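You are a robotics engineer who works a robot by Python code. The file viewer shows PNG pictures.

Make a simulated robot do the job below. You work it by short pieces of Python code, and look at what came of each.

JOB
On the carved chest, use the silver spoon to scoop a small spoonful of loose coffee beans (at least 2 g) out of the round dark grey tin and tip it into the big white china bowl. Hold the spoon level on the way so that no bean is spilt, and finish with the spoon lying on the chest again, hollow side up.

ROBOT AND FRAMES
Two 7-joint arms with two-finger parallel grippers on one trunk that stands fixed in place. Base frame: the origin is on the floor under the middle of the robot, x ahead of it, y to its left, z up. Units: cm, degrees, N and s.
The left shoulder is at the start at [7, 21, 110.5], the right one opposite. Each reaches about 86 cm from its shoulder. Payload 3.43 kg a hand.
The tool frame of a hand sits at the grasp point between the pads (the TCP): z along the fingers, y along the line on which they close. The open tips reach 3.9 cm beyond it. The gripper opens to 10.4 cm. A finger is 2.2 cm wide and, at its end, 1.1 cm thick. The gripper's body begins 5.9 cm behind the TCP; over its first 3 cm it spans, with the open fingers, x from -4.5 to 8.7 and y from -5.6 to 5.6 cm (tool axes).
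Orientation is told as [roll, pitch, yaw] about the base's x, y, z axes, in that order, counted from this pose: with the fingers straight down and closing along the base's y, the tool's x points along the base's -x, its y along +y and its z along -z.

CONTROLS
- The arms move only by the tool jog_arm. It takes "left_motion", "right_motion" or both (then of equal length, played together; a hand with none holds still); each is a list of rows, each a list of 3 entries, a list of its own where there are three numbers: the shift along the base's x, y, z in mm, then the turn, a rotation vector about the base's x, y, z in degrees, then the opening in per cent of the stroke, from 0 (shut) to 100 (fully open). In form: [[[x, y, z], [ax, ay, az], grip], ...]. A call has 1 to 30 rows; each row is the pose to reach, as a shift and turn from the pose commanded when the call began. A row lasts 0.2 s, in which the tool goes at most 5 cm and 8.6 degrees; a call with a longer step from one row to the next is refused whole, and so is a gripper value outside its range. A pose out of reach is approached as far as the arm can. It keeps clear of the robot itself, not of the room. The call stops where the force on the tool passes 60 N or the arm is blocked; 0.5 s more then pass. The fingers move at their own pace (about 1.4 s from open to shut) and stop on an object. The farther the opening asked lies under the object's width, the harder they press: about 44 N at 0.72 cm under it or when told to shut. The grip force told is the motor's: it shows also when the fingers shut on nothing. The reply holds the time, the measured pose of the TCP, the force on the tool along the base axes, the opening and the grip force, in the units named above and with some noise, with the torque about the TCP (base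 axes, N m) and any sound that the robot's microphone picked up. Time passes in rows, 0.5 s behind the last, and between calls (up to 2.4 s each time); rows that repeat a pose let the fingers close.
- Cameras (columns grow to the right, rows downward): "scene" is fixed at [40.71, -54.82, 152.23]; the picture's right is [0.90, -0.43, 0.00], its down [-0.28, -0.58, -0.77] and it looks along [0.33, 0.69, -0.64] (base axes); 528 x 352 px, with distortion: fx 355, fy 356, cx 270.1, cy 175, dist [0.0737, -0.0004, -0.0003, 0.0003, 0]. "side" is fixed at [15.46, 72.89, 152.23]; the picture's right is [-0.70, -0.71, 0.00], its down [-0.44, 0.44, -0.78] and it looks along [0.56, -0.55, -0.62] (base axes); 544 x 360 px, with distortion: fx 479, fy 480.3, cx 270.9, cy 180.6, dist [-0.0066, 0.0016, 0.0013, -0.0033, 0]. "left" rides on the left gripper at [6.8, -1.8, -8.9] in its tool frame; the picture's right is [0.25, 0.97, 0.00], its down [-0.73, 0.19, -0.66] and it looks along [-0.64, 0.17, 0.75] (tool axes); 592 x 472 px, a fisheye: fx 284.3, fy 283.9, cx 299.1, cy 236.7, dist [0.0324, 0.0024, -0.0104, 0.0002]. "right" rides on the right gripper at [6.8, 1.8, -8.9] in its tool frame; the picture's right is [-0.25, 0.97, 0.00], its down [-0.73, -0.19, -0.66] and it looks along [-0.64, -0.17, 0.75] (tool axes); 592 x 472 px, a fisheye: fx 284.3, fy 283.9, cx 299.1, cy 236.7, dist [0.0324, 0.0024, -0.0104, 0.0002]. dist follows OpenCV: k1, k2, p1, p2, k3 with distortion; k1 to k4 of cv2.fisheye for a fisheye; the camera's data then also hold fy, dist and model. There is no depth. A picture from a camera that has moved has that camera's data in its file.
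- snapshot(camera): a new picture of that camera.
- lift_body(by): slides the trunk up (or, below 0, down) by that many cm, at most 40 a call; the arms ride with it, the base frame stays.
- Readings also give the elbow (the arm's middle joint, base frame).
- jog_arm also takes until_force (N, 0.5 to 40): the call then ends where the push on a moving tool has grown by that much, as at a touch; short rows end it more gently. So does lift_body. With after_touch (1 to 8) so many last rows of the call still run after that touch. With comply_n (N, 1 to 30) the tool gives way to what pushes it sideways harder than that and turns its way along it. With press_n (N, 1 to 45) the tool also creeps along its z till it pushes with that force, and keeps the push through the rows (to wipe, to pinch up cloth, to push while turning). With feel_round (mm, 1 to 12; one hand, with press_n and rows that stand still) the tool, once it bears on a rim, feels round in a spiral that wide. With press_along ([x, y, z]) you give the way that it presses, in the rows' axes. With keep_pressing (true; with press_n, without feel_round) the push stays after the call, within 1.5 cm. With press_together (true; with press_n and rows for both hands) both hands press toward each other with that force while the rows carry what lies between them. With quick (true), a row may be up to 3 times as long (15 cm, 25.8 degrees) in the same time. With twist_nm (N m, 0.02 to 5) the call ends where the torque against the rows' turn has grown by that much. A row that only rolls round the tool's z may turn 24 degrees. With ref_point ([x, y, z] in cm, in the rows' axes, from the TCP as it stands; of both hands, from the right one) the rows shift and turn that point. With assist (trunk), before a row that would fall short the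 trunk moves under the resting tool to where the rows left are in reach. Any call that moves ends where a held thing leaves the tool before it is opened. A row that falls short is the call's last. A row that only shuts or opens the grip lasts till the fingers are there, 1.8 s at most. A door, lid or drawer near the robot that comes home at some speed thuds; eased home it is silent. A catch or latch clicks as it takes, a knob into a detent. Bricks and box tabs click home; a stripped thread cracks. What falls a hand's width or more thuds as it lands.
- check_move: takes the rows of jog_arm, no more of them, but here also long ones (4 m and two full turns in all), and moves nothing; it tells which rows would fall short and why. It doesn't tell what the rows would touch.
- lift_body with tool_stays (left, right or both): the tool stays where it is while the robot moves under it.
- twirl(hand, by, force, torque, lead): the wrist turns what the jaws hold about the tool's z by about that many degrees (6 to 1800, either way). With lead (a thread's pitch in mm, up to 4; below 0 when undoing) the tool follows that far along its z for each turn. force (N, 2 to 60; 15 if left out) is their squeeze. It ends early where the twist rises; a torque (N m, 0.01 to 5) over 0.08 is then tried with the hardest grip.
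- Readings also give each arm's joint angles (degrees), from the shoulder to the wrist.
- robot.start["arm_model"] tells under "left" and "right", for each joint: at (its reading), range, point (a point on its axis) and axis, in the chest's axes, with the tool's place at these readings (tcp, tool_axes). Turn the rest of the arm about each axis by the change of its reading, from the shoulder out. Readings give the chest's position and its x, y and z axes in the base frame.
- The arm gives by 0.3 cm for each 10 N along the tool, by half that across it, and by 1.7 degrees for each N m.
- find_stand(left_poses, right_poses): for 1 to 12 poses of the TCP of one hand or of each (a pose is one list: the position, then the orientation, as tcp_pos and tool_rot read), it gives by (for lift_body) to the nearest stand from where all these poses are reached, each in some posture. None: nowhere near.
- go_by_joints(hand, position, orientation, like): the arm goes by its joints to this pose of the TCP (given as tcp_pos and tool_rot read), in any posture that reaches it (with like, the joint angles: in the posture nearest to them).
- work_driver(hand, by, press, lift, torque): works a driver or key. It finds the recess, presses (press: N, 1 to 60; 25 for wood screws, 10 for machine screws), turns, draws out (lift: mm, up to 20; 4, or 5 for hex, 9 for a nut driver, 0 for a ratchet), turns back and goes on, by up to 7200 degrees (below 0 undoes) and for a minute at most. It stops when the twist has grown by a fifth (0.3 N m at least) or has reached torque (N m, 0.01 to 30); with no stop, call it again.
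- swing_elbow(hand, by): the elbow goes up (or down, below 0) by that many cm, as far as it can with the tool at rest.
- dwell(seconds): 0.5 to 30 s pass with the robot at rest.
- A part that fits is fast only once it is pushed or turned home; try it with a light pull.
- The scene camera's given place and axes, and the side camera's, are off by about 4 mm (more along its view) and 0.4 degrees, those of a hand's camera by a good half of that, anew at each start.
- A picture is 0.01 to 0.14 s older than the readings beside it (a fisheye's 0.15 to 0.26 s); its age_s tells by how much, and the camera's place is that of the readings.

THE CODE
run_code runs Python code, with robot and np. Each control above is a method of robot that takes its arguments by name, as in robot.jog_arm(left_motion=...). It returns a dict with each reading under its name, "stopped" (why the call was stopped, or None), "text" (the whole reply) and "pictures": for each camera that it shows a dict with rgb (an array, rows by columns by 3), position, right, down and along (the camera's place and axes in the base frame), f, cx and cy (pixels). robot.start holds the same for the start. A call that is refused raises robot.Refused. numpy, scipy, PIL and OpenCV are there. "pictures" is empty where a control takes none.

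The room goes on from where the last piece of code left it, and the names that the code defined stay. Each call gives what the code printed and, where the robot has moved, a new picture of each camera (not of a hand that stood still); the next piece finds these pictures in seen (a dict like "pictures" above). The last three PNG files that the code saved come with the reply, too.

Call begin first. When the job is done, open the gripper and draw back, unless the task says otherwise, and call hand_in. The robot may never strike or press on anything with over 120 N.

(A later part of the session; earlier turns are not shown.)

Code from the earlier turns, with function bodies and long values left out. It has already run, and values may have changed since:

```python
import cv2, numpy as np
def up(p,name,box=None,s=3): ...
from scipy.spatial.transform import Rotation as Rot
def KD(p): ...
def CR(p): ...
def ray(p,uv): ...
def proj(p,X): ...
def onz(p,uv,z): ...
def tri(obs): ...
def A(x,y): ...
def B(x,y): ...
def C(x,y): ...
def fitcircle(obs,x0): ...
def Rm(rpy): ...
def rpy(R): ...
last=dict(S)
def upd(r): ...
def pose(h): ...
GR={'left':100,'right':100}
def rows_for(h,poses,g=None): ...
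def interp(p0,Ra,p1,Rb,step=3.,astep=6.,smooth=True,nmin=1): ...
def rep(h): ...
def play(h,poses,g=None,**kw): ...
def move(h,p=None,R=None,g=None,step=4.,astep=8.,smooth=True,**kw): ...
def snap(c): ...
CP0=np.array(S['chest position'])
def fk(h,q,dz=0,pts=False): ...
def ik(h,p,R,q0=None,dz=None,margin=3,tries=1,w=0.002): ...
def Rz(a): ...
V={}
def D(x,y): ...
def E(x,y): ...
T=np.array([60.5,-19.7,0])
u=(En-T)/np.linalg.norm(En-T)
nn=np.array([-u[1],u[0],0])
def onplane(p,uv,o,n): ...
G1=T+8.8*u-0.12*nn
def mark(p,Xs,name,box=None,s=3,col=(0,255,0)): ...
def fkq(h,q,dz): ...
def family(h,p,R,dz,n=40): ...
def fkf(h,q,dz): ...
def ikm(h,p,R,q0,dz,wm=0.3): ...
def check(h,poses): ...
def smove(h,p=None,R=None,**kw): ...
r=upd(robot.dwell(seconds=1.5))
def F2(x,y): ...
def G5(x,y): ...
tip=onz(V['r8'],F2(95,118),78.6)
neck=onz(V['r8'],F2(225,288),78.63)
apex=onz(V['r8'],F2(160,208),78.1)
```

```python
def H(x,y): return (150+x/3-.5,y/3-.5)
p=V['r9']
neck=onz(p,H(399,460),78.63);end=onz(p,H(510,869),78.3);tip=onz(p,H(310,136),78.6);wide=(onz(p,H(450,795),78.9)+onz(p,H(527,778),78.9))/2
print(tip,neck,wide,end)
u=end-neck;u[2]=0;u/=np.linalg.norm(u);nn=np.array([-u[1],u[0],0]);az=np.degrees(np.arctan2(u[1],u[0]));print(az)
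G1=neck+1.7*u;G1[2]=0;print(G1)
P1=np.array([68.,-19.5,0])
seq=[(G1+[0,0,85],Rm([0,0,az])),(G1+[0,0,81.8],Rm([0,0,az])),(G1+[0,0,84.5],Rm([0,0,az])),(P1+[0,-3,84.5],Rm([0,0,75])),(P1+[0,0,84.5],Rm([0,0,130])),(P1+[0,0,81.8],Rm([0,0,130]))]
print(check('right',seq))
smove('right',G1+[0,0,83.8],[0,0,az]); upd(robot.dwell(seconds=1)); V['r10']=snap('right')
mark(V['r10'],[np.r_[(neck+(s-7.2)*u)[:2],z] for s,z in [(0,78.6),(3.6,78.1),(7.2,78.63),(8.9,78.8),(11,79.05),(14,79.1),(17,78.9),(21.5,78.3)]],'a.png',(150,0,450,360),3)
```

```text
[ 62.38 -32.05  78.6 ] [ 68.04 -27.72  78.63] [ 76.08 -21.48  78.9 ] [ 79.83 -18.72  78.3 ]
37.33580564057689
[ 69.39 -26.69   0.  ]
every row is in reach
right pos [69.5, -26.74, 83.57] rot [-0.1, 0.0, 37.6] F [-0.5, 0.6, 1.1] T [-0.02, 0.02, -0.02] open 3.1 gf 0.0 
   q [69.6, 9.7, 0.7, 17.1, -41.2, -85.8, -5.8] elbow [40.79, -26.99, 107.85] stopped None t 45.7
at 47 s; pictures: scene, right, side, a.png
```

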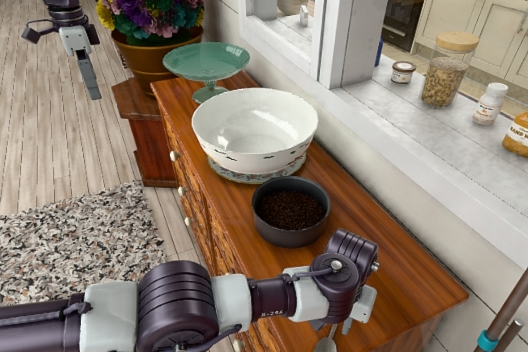

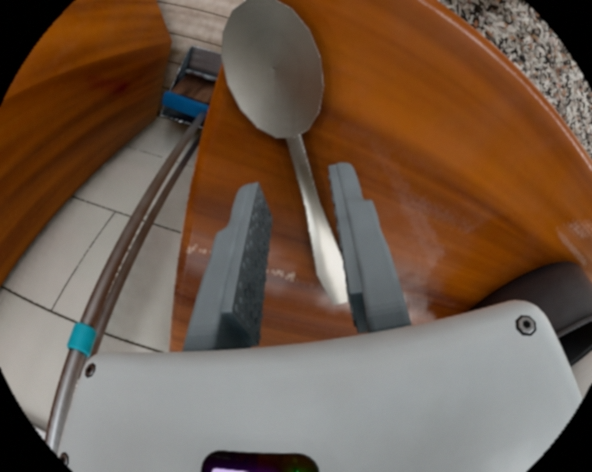

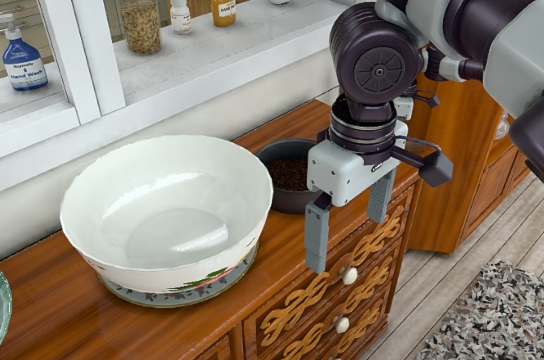

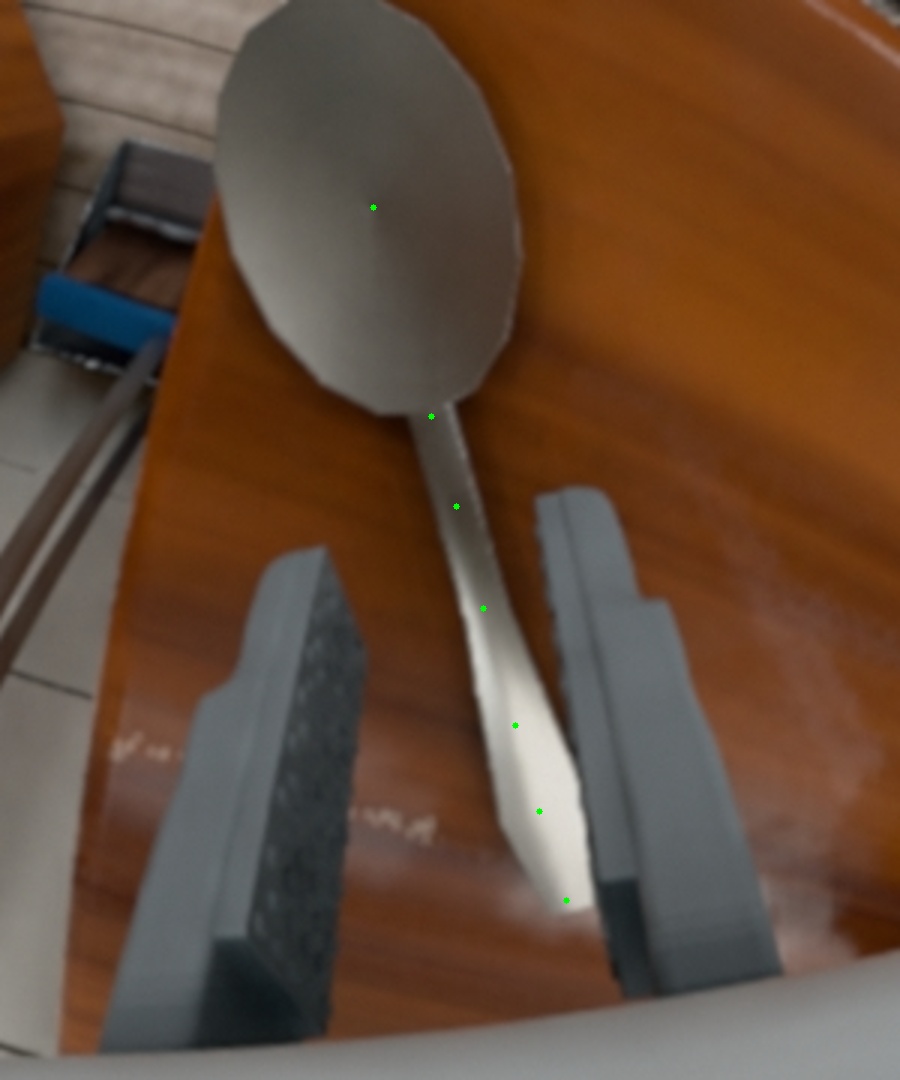

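```python
def down(h,dist,f=2.5,step=0.15,g=None):
    g=GR[h] if g is None else g
    n=min(30,int(np.ceil(dist/step)))
    r=upd(robot.jog_arm(**{h+'_motion':[[[0,0,-10*dist*(i+1)/n],[0,0,0],g] for i in range(n)]},until_force=f));rep(h);return r
def rel(h,d,rv=(0,0,0),g=None,n=1,hold=0,**kw):
    if g is not None: GR[h]=g
    rows=[[[float(10*a*(i+1)/n) for a in d],[float(a*(i+1)/n) for a in rv],GR[h]] for i in range(n)]
    rows+= [rows[-1]]*hold
    r=upd(robot.jog_arm(**{h+'_motion':rows},**kw));rep(h);return r
down('right',2.4,step=0.12)
upd(robot.dwell(seconds=0.6));rep('right');print(last['right_mean force'])
```

```text
right pos [69.56, -26.71, 81.11] rot [-0.1, 0.0, 37.4] F [-0.3, -0.4, 0.6] T [-0.05, 0.02, -0.03] open 3.1 gf 0.1 
   q [67.2, 8.9, 0.1, 17.6, -32.8, -83.8, -13.1] elbow [40.55, -26.57, 107.01] stopped None t 51.0
right pos [69.55, -26.7, 81.12] rot [-0.1, 0.0, 37.4] F [0.4, 1.3, -0.9] T [0.01, 0.01, -0.02] open 3.1 gf 0.1 
   q [67.3, 8.9, 0.1, 17.5, -32.8, -83.8, -13.0] elbow [40.55, -26.57, 107.01] stopped None t 51.6
[0.35, -0.36, 0.22]
at 52 s; pictures: scene, right, side
```

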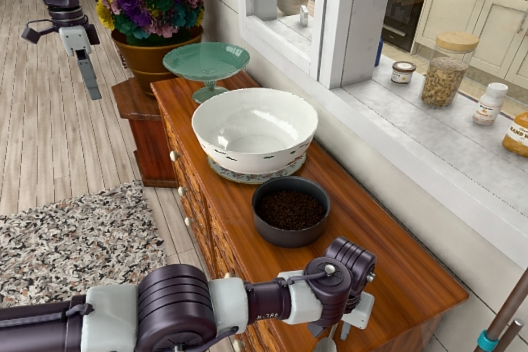

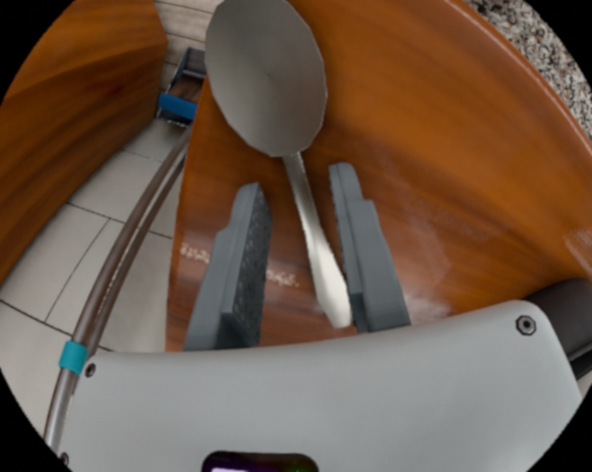

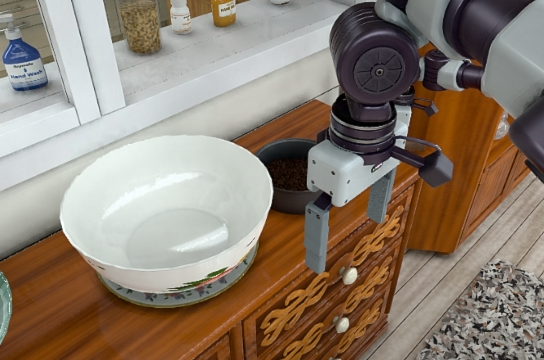

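```python
V['r11']=seen['right']
down('right',1.2,step=0.08)
upd(robot.dwell(seconds=0.6));rep('right');print(last['right_mean force'])
```

```text
right pos [69.52, -26.43, 80.74] rot [0.0, 0.1, 37.4] F [-0.3, 0.1, 0.1] T [0.02, -0.01, 0.01] open 3.1 gf 0.0 
   q [67.2, 8.6, -0.4, 16.6, -30.9, -82.7, -14.6] elbow [40.21, -26.14, 106.79] stopped stopped in row 10 (right hand): the force on the tool changed by as much as was asked; the commanded pose now lies on the row's line, as far along as the tool got t 54.2
right pos [69.53, -26.45, 80.74] rot [-0.1, 0.0, 37.4] F [-0.7, 0.3, -0.5] T [0.02, 0.0, 0.02] open 3.1 gf 0.1 
   q [67.2, 8.6, -0.4, 16.6, -30.9, -82.7, -14.5] elbow [40.61, -26.54, 106.5] stopped None t 54.8
[0.03, 0.12, 0.22]
at 55 s; pictures: scene, right, side
```

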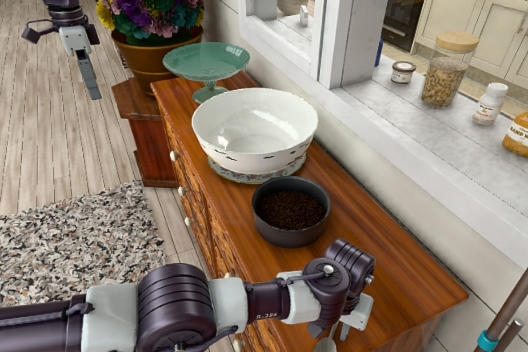

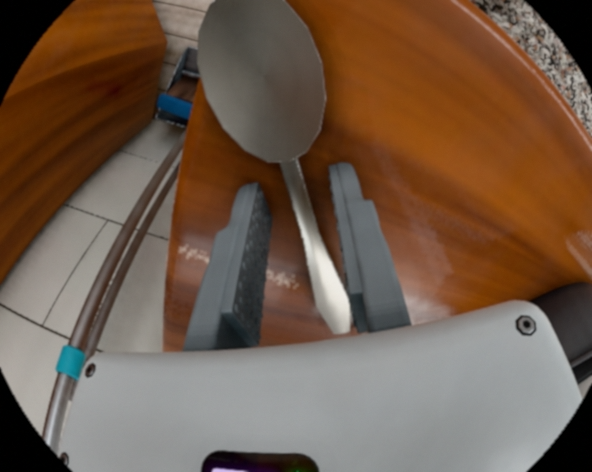

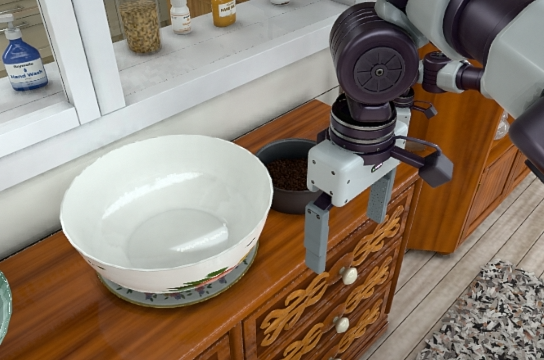

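```python
V['r12']=seen['right']
pc=np.array([6.8,1.8,-8.9]);Cc=np.array([[-0.2555,0.9668,0],[-0.7293,-0.1925,-0.6566],[-0.6347,-0.168,0.7542]])
tc=dict(V['r12']);tc.update(position=pc,right=Cc[0],down=Cc[1],along=Cc[2])
for name,uv,y in [('open L near',D(68,503),-5.2),('open L far',D(134,628),-5.2),('open R near',D(880,318),5.2),('open R far',D(888,465),5.2),('half L near',H(326,546),-1.55),('half L far',H(367,655),-1.55),('half R near',H(535,497),1.55)]:
    x=1.1 if 'near' in name else -1.1
    print(name,onplane(tc,uv,np.array([0,y,0]),np.array([0,1.,0])),onplane(tc,uv,np.array([x,0,0]),np.array([1.,0,0])))
up(V['r12'],'a.png',(150,0,450,360),3)
print(tri([(V['r8'],F2(225,288)),(V['r9'],H(399,460)),(V['r10'],H(432,409)),(V['r12'],(289,160))]))
print(tri([(V['r8'],F2(160,208)),(V['r9'],H(362,298)),(V['r10'],H(372,207)),(V['r12'],(269,80))]))
```

```text
open L near [ 1.2  -5.2   3.45] [ 1.1  -5.33  3.67]
open L far [-0.91 -5.2   3.43] [-1.1  -5.37  3.74]
open R near [1.04 5.2  3.57] [1.1  5.17 3.44]
open R far [-1.11  5.2   3.71] [-1.1   5.2   3.69]
half L near [ 1.21 -1.55  2.01] [ 1.1  -1.62  2.23]
half L far [-0.78 -1.55  1.87] [-1.1  -1.69  2.33]
half R near [0.39 1.55 3.61] [1.1  1.58 2.22]
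(array([ 67.83, -27.76,  78.92]), [array([-0.2,  2.7]), array([ 0.4, -1.2]), array([0.4, 0.6]), array([ 0.3, -2.5])])
(array([ 65.12, -29.8 ,  78.6 ]), [array([0.1, 0.2]), array([0.2, 1.7]), array([2.2, 1.1]), array([-3.3, -4.5])])
at 55 s; pictures: a.png
```

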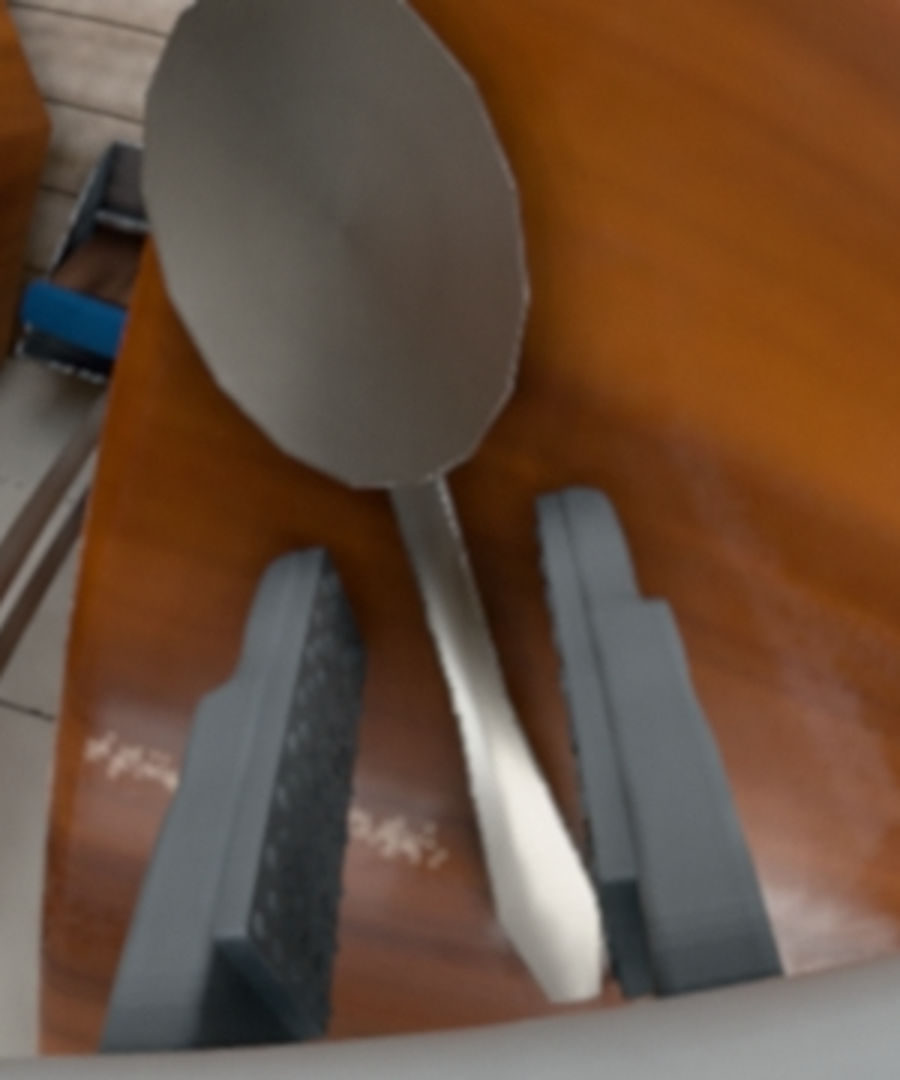

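```python
def totool(h,X):
    p,R=pose(h);return (np.array(X)-p)@R
print(totool('right',onz(V['r12'],H(440,550),79.0)),totool('right',onz(V['r12'],H(418,483),78.9)),totool('right',onz(V['r12'],H(575,1000),78.5)))
rel('right',[0,0,0],g=15,hold=3)
V['r13']=snap('right');up(V['r13'],'a.png',(220,100,400,280),6)
```

```text
[ 0.96 -0.03  1.74] [ 2.01 -0.06  1.84] [-12.85  -0.12   2.24]
right pos [69.47, -26.44, 80.73] rot [-0.1, 0.1, 37.4] F [0.0, 0.6, -0.7] T [-0.02, 0.0, 0.0] open 1.57 gf 0.0 
   q [67.1, 8.7, -0.4, 16.9, -31.5, -82.9, -14.0] elbow [40.53, -26.33, 106.68] stopped None t 55.9
at 56 s; pictures: scene, right, side, a.png
```

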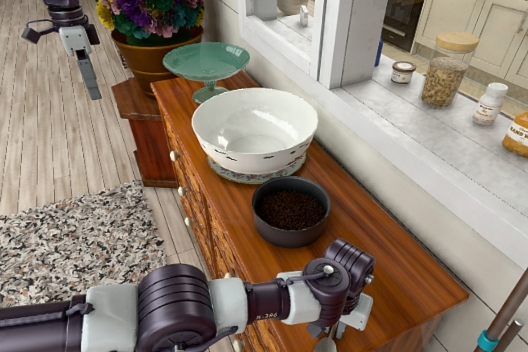

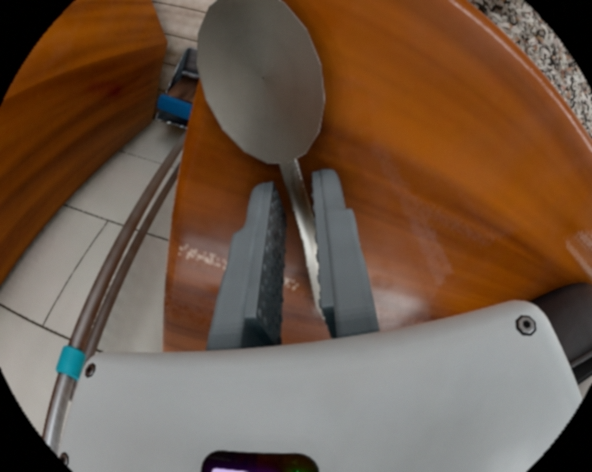

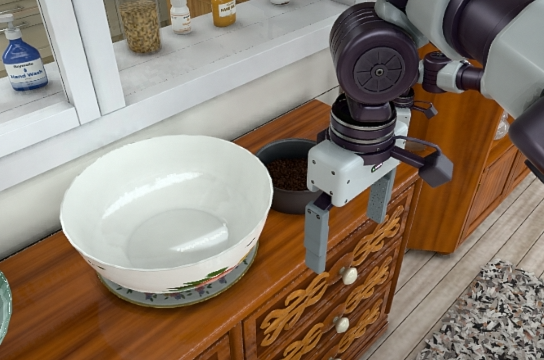

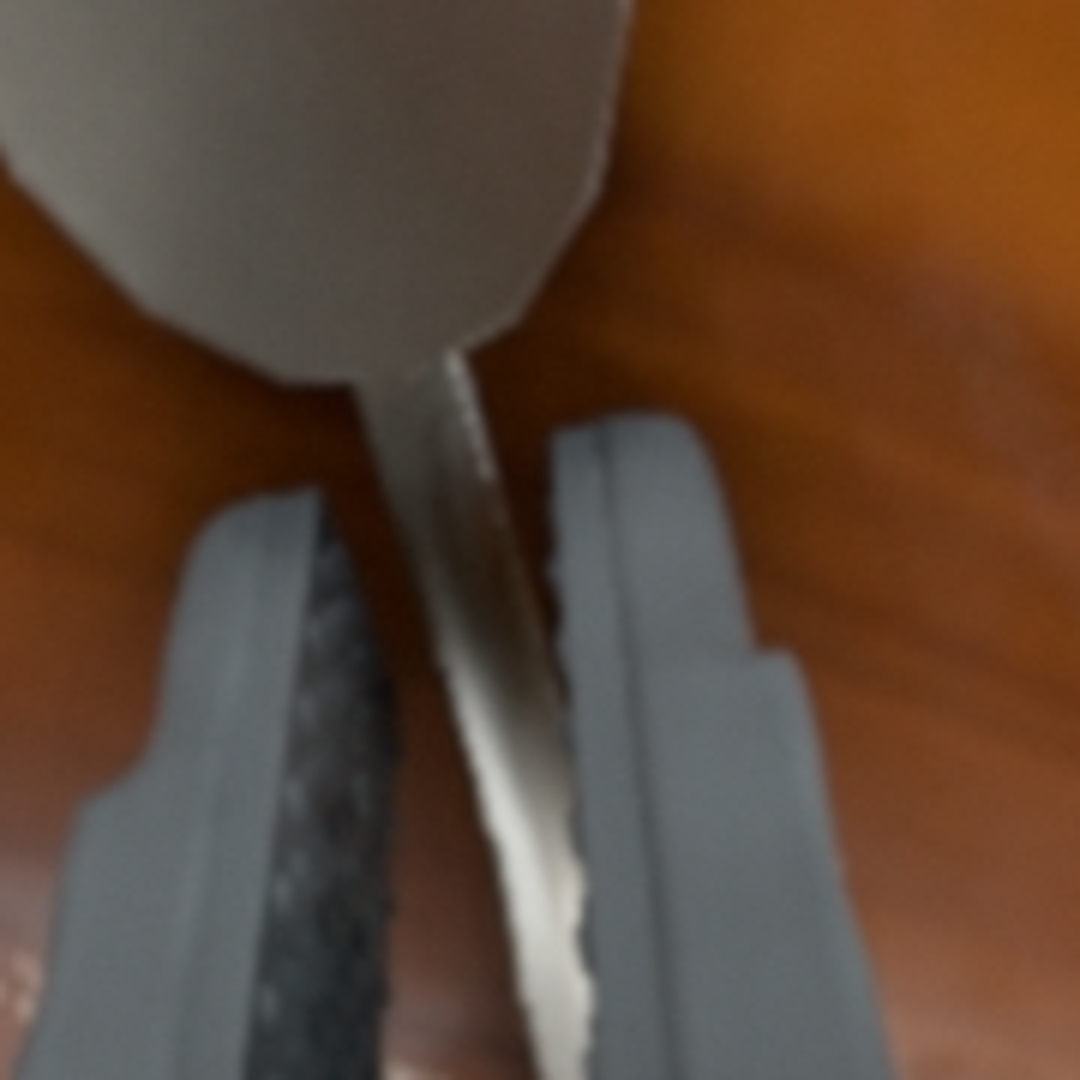

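```python
def I6(x,y): return (220+x/6-.5,100+y/6-.5)
for uv in (I6(322,486),I6(552,434)): print(onplane(tc,uv,np.array([1.1,0,0]),np.array([1.,0,0])))
down('right',1.2,step=0.06)
print(last['text'][:0])
rel('right',[0,0,0],g=0,hold=3)
V['r14']=snap('right');up(V['r14'],'a.png',(220,100,400,280),6)
```

```text
[ 1.1  -0.88  1.97]
[1.1  0.84 1.94]
right pos [69.49, -26.65, 80.4] rot [0.0, 0.1, 37.4] F [-0.5, 0.2, 0.2] T [0.03, 0.01, -0.01] open 1.57 gf 0.1 
   q [67.3, 8.5, -0.6, 15.8, -29.6, -82.2, -15.8] elbow [40.61, -26.09, 106.62] stopped stopped in row 9 (right hand): the force on the tool changed by as much as was asked; the commanded pose now lies on the row's line, as far along as the tool got t 58.1

right pos [69.49, -26.61, 80.39] rot [-0.5, 0.0, 37.5] F [-0.7, -0.4, 0.9] T [-0.05, 0.01, 0.02] open 1.18 gf 44.0 
   q [66.7, 8.6, -0.9, 17.1, -31.3, -82.3, -14.0] elbow [40.7, -25.94, 106.77] stopped None t 59.5
at 60 s; pictures: scene, right, side, a.png
```

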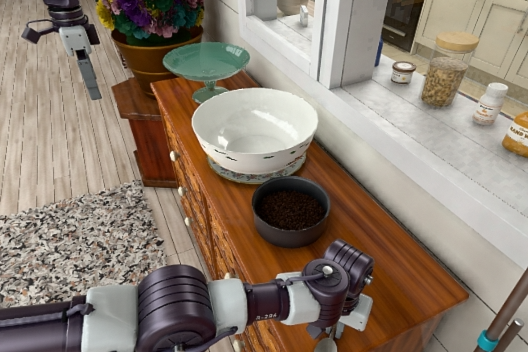

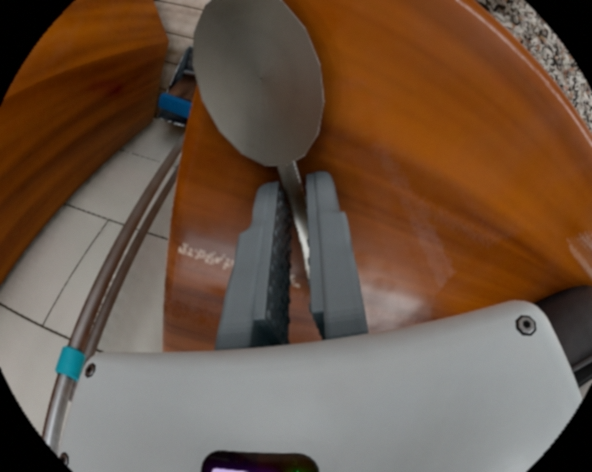

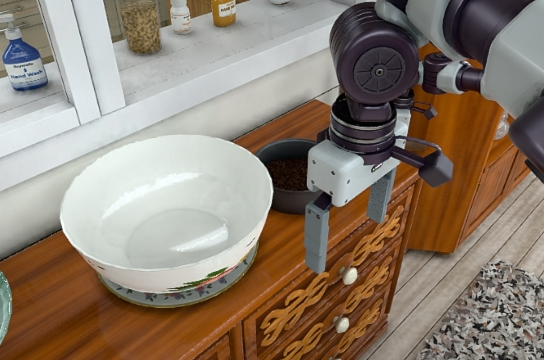

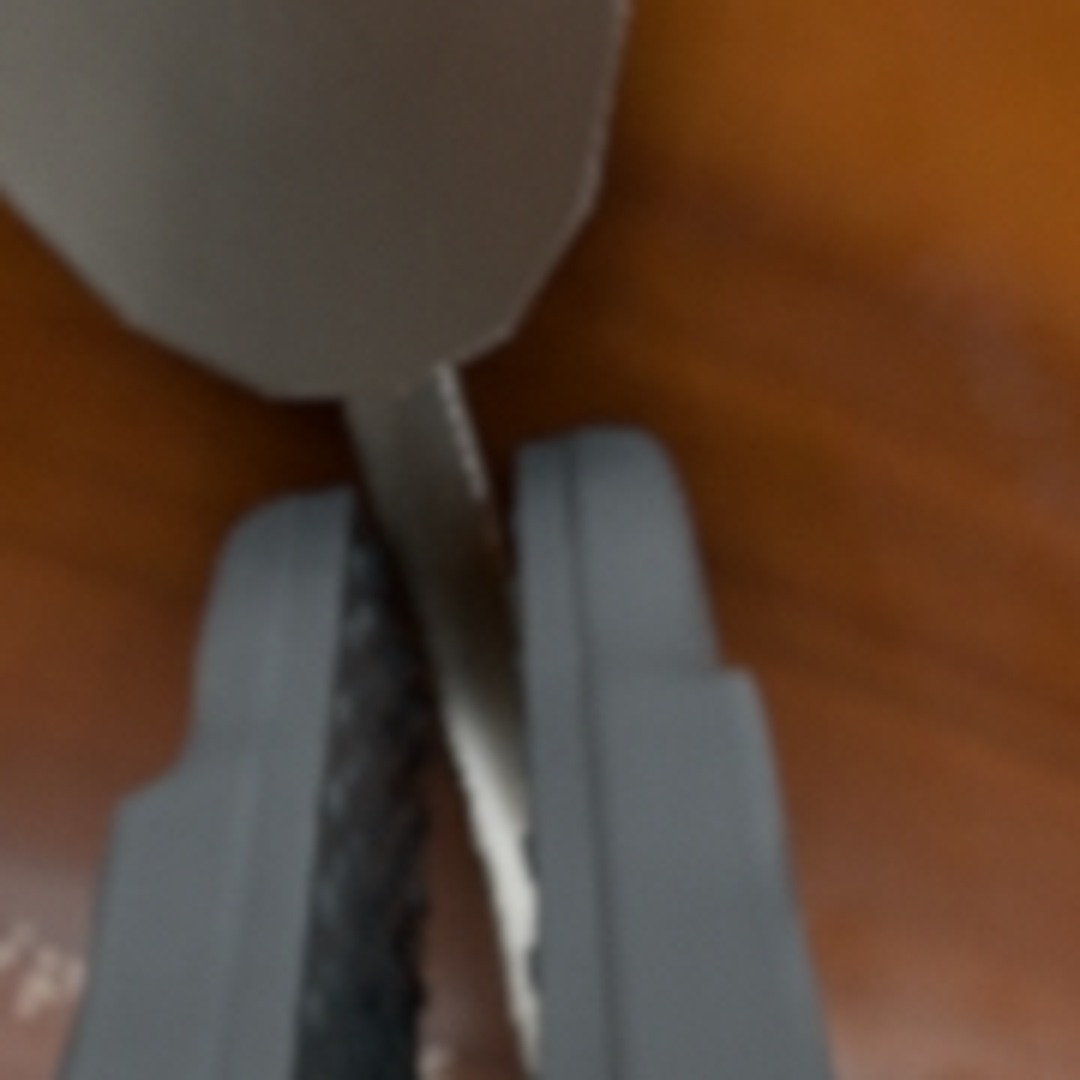

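```python
ZG1=80.39
rel('right',[0,0,2.5],n=5,hold=2)
V['r15']=snap('right');up(V['r15'],'a.png',(220,100,400,280),6)
```

```text
right pos [69.55, -26.57, 82.97] rot [-0.5, 0.0, 37.5] F [-0.1, -1.1, -1.4] T [0.0, -0.01, -0.01] open 1.18 gf 43.9 
   q [67.2, 9.2, 1.6, 20.8, -38.8, -87.1, -7.8] elbow [40.48, -26.74, 106.9] stopped None t 61.0
at 61 s; pictures: scene, right, side, a.png
```

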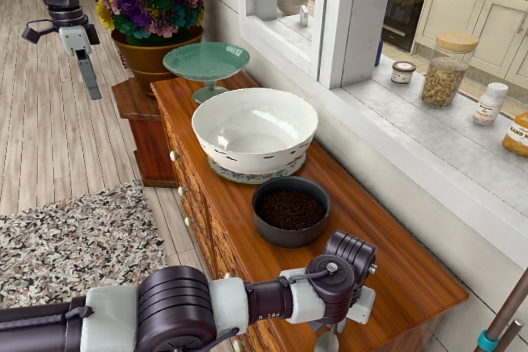

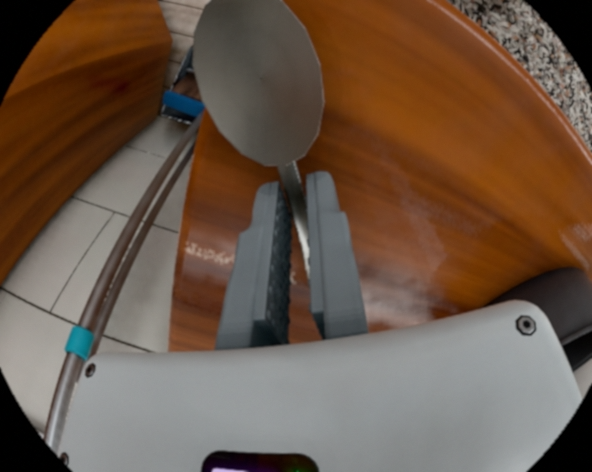

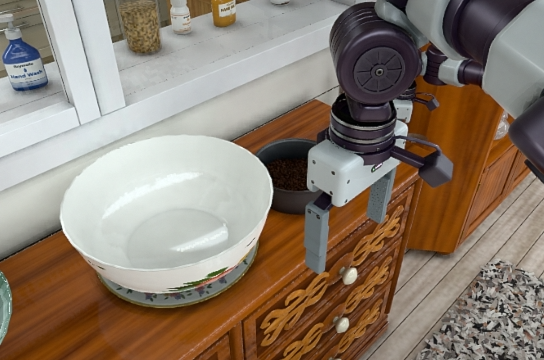

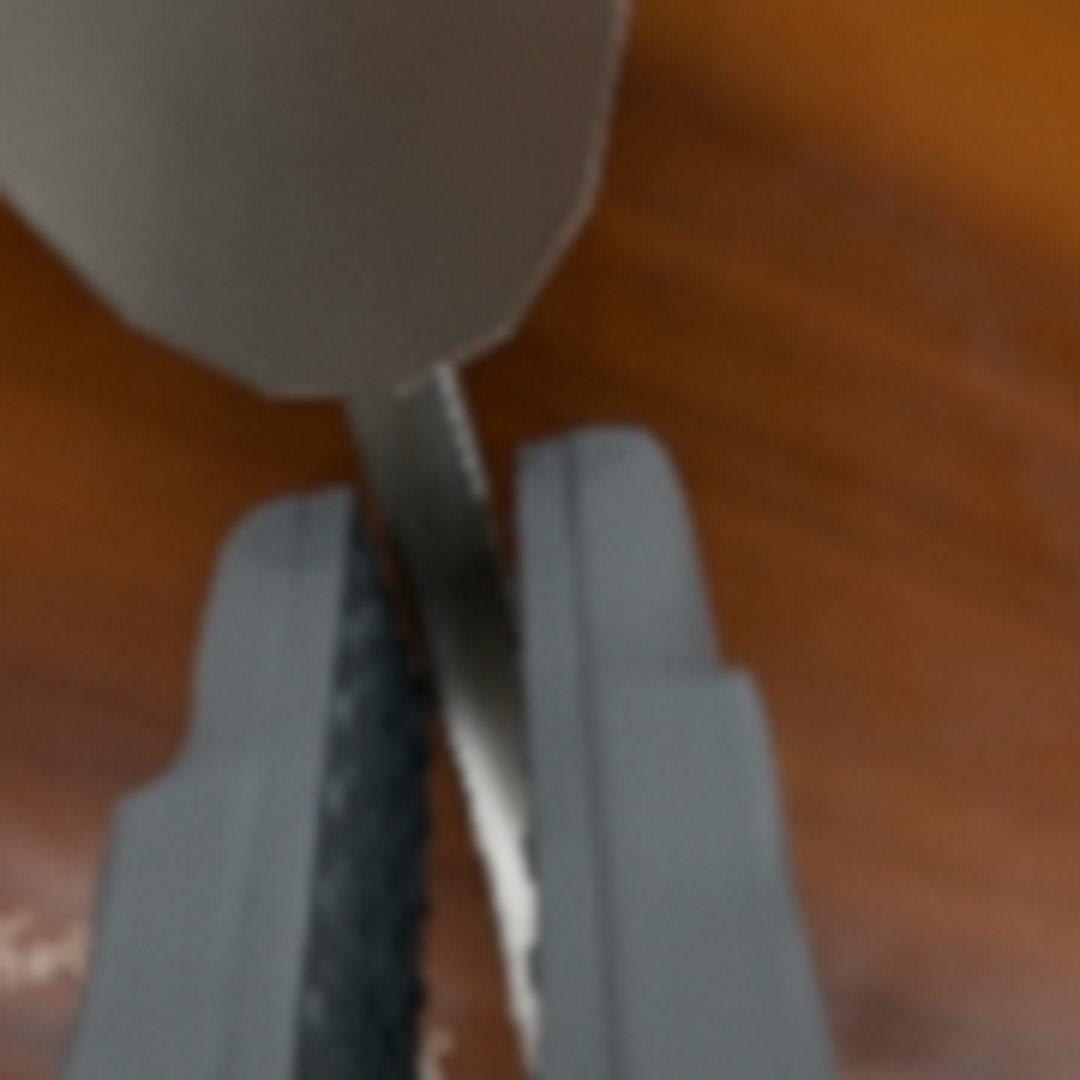

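```python
LAM=52.
def Rspoon(al,th,roll=0):
    # columns: d (to the tip), l (left), n (up)
    return Rot.from_euler('ZYX',[al,th,roll],degrees=True).as_matrix()
def Rst(lam):
    l=np.radians(lam);z=np.array([np.sin(l),0,-np.cos(l)]);x=np.array([np.cos(l),0,np.sin(l)])
    return np.c_[x,np.cross(z,x),z]
GP=np.array([-0.6,0,1.7])   # grip point in tool
BC=np.array([13.3,0,-0.7])  # spoon hollow centre from grip point, spoon axes
def tcp_for(Xb,al,th,roll=0):
    Rs=Rspoon(al,th,roll);R=Rs@Rst(LAM)
    return np.array(Xb,float)-Rs@BC-R@GP,R
def keyposes(ag,a1):
    dg=Rspoon(ag,0)[:,0];d1=Rspoon(a1,0)[:,0];c=np.array([75.5,5.1,0])
    return [tcp_for(np.array([68,-19,78.2])+5.3*dg,ag,0),tcp_for(c+[0,0,95],a1,20),tcp_for(c-3*d1+[0,0,82],a1,45),tcp_for(c+4*d1+[0,0,80],a1,25),tcp_for(c+4*d1+[0,0,89],a1,0),tcp_for([76,20,98],a1,0),tcp_for([74,35,98],0,0),tcp_for([72,35,92],0,35),tcp_for([71,35,90],5,60)]
print(rpy(keyposes(-50,-15)[0][1]))
for dz in (-15,-5,7):
  for q0 in ([110,30,-110,80,-60,20,-50],[60,20,-40,80,-40,-50,-90],[50,0,0,80,0,-70,150]):
    q=q0;out=[]
    for p,R in keyposes(-50,-15):
        e,m,q=ikm('left',p,R,q,dz);out.append((e,m,q))
    print(dz,[(e,m) for e,m,_ in out]);print('    ',out[0][2].round(0),out[2][2].round(0),out[4][2].round(0),out[-1][2].round(0))
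```

```text
[ -0.  52. 130.]
-15 [(0.0, 35), (0.0, 24), (0.05, 3), (0.0, 27), (0.0, 33), (0.0, 29), (0.0, 21), (0.03, 4), (8.93, -25)]
     [ 100.   12. -102.   90.  -34.  -15.  -64.] [ 127.   -8. -144.   42.  -70.   63.  -57.] [ 123.   25. -113.  102.  -51.  -18.  -29.] [ 135.    9. -172.   47.  -60.   79.  -55.]
-15 [(0.0, 31), (0.0, 24), (0.05, 3), (0.0, 27), (0.0, 33), (0.0, 29), (0.0, 21), (0.03, 4), (8.93, -25)]
     [ 83.  12. -73.  88. -53. -24. -80.] [ 127.   -8. -144.   42.  -70.   63.  -57.] [ 123.   25. -113.  102.  -51.  -18.  -29.] [ 135.    9. -172.   47.  -60.   79.  -55.]
-15 [(0.31, -12), (0.4, -15), (0.79, -18), (0.04, -3), (0.01, 7), (0.13, -9), (0.15, -10), (1.4, -21), (2.8, -9)]
     [ 45. -35.  -8.  87.  59. -93.  96.] [  80.  -11.   -6.   59.    6. -133.  173.] [  57.   -2.  -24.  103.   40. -108.  156.] [ 111.   12.   -6.    8.    1. -124.  170.]
-5 [(0.0, 35), (0.0, 27), (0.0, 17), (0.0, 29), (0.0, 36), (0.0, 32), (0.0, 27), (0.0, 13), (5.46, -22)]
     [  89.   12. -106.   87.  -25.  -20.  -74.] [ 119.    1. -130.   58.  -66.   41.  -47.] [ 109.   27. -111.  104.  -47.  -32.  -34.] [ 126.   10. -169.   44.  -64.   75.  -59.]
-5 [(0.0, 34), (0.0, 25), (0.0, 17), (0.0, 29), (0.0, 36), (0.0, 32), (0.0, 27), (0.0, 13), (5.46, -22)]
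     [  64.   11.  -64.   84.  -47.  -33. -101.] [ 119.    1. -130.   58.  -66.   41.  -47.] [ 109.   27. -111.  104.  -47.  -32.  -34.] [ 126.   10. -169.   44.  -64.   75.  -59.]
-5 [(0.08, -7), (0.18, -11), (0.34, -14), (0.01, 5), (0.0, 19), (0.03, -1), (0.03, -1), (0.92, -19), (0.04, -1)]
     [ 33. -30.   7.  85. -40. -77. 172.] [  66.  -10.  -10.   70.    9. -129.  172.] [ 44.  -3. -25. 103.  53. -96. 143.] [ 104.   11.   -9.    4.   10. -116.  162.]
7 [(0.0, 32), (0.0, 29), (0.0, 22), (0.0, 33), (0.0, 39), (0.0, 31), (0.0, 29), (0.0, 19), (2.58, -18)]
     [  74.    9. -109.   75.  -12.  -19.  -88.] [ 106.    4. -125.   61.  -62.   25.  -45.] [  90.   28. -108.   99.  -34.  -43.  -50.] [ 112.   11. -165.   37.  -63.   70.  -59.]
7 [(0.0, 32), (0.0, 27), (0.0, 22), (0.0, 33), (0.0, 39), (0.0, 31), (0.0, 29), (0.0, 19), (2.58, -18)]
     [  53.    9.  -69.   73.  -29.  -27. -119.] [ 106.    4. -125.   61.  -62.   25.  -45.] [  90.   28. -108.   99.  -34.  -43.  -50.] [ 112.   11. -165.   37.  -63.   70.  -59.]
7 [(0.01, 2), (0.03, -1), (0.05, -4), (0.0, 13), (0.0, 9), (0.0, 12), (0.0, 13), (0.2, -11), (0.02, 3)]
     [ 26. -21.  -1.  73. -31. -58. 166.] [  54.   -7.  -18.   71.   21. -119.  164.] [ 26. -14.  -5. 101.  13. -76. 156.] [  91.    8.  -17.    6.   48. -112.  128.]
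at 61 s; pictures: none, as the robot has not moved
```

```python
P1=np.array([68.5,-19.5,0])
print(check('right',[(np.array([68.8,-24,83.2]),Rm([0,0,80])),(P1+[0,0,83.2],Rm([0,0,130])),(P1+[0,0,80.4],Rm([0,0,130]))]))
smove('right',[68.8,-24,83.2],[0,0,80],astep=6)
smove('right',P1+[0,0,83.2],[0,0,130],astep=6)
smove('right',P1+[0,0,81.3],[0,0,130],step=1)
```

```text
every row is in reach
right pos [68.62, -24.0, 83.05] rot [0.2, 0.2, 79.8] F [-0.2, 0.5, 0.7] T [0.0, -0.02, 0.0] open 1.18 gf 43.5 
   q [69.6, 8.5, -2.0, 16.5, -51.0, -84.0, -36.2] elbow [41.03, -26.11, 108.11] stopped None t 63.5
right pos [68.53, -19.5, 83.19] rot [0.0, -0.6, 130.2] F [0.3, -0.1, -0.8] T [0.0, 0.01, -0.01] open 1.18 gf 43.4 
   q [70.9, 5.0, -4.2, 14.6, -53.1, -82.4, -80.7] elbow [41.76, -23.77, 108.79] stopped None t 66.4
right pos [68.5, -19.49, 81.44] rot [0.2, 0.5, 130.2] F [0.1, 0.4, -0.8] T [-0.04, -0.01, 0.02] open 1.18 gf 44.0 
   q [68.9, 4.8, -6.3, 15.5, -50.4, -80.6, -82.4] elbow [41.21, -23.82, 107.7] stopped None t 68.1
at 68 s; pictures: scene, right, side
```

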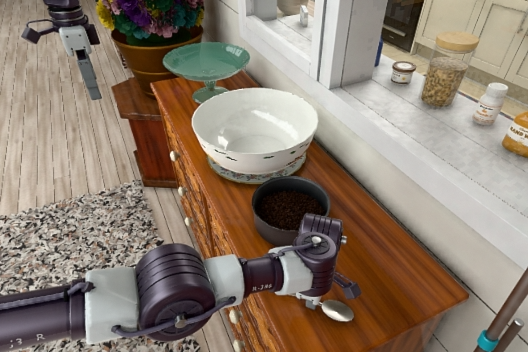

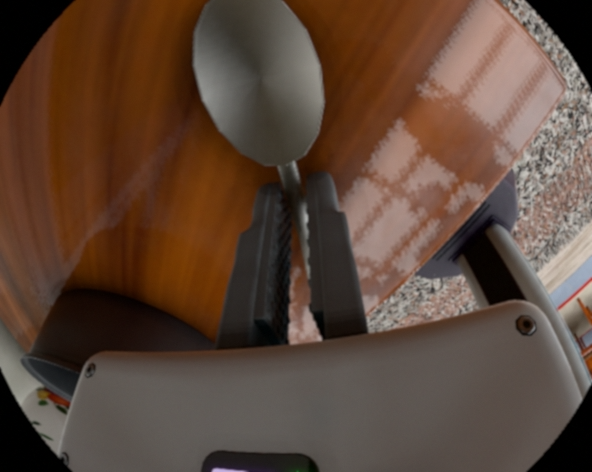

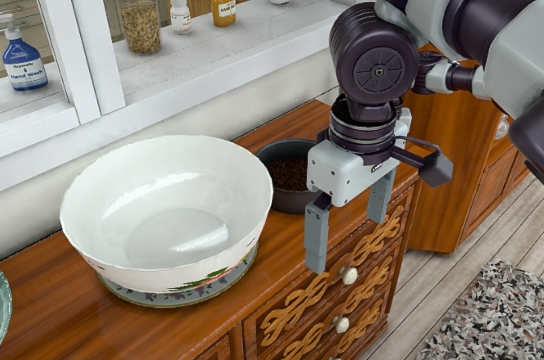

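```python
down('right',last['right_tcp_pos'][2]-80.45,f=2.0,step=0.08)
rel('right',[0,0,0],g=17,hold=3)
rel('right',[0,0,4],n=6)
smove('right',P1+[0,0,88],[0,0,130],g=40)
V['r16']=snap('right')
```

```text
right pos [68.4, -19.54, 80.55] rot [0.3, 0.4, 130.3] F [0.7, -0.3, -0.2] T [0.07, 0.09, -0.03] open 1.18 gf 43.8 
   q [68.4, 4.5, -6.8, 14.8, -46.7, -79.5, -85.6] elbow [40.93, -23.34, 107.42] stopped None t 70.9
right pos [68.38, -19.51, 80.53] rot [0.1, 0.6, 130.1] F [0.2, 0.1, 0.9] T [0.03, 0.01, 0.04] open 1.76 gf 0.0 
   q [68.1, 4.5, -7.1, 15.4, -47.6, -79.3, -84.6] elbow [41.26, -23.84, 107.03] stopped None t 72.1
right pos [68.46, -19.58, 84.33] rot [0.1, 0.7, 130.0] F [0.0, -0.6, 0.2] T [0.0, 0.02, -0.01] open 1.76 gf 0.0 
   q [71.3, 5.2, -4.5, 16.0, -58.4, -83.6, -75.2] elbow [41.6, -23.9, 109.04] stopped None t 73.7
right pos [68.44, -19.51, 87.83] rot [0.1, -0.3, 130.1] F [0.6, -1.4, -0.1] T [-0.01, -0.02, 0.02] open 4.15 gf 0.0 
   q [74.9, 5.0, 0.7, 14.5, -62.4, -89.0, -72.8] elbow [41.89, -24.23, 110.85] stopped None t 74.7
at 75 s; pictures: scene, right, side
```

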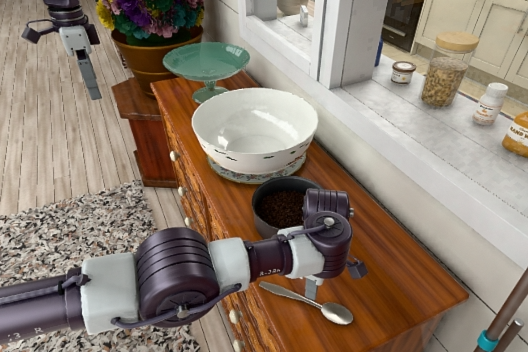

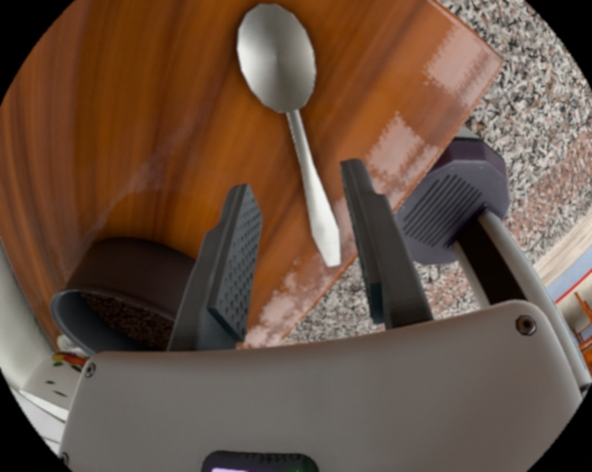

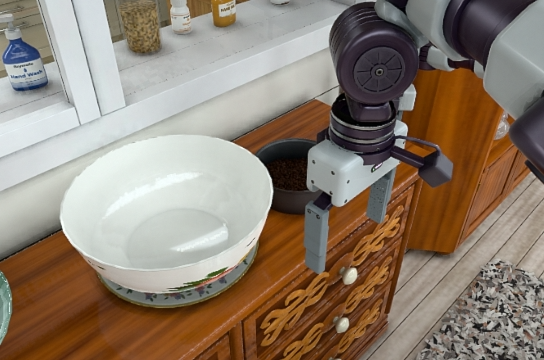

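```python
def lean(yaw,deg,az=0):
    ax=np.array([np.sin(np.radians(az)),-np.cos(np.radians(az)),0])
    return Rot.from_rotvec(ax*np.radians(deg)).as_matrix()@Rm([0,0,yaw])
smove('right',[68,-17,94],lean(100,8),g=100)
smove('right',[71,-6,97],lean(70,15));V['t1']=snap('right')
smove('right',[70,2,97],lean(20,15));V['t2']=snap('right')
up(V['t1'],'a.png',(150,40,450,340),4);up(V['t2'],'b.png',(150,40,450,340),4)
```

```text
right pos [68.33, -17.15, 94.12] rot [-7.9, 1.4, 99.6] F [-0.5, 0.0, -0.4] T [0.0, 0.0, 0.03] open 10.42 gf 0.1 
   q [71.2, -3.3, 27.9, 33.1, -84.4, -116.2, -26.6] elbow [41.32, -20.47, 108.56] stopped None t 76.5
right pos [70.71, -5.94, 97.31] rot [-14.3, -4.8, 70.6] F [0.0, 0.2, -0.5] T [0.01, 0.01, 0.03] open 10.42 gf 0.0 
   q [69.8, -10.7, 6.3, 42.3, -60.9, -103.3, -4.8] elbow [40.53, -14.6, 108.35] stopped None t 78.2
right pos [70.08, 2.09, 96.72] rot [-5.2, -14.6, 20.8] F [0.3, 0.3, 0.8] T [0.02, -0.03, -0.02] open 10.42 gf 0.0 
   q [66.8, -16.9, -6.2, 45.9, -31.8, -100.2, 28.5] elbow [39.38, -10.3, 106.91] stopped None t 81.5
at 81 s; pictures: scene, right, side, a.png, b.png
```

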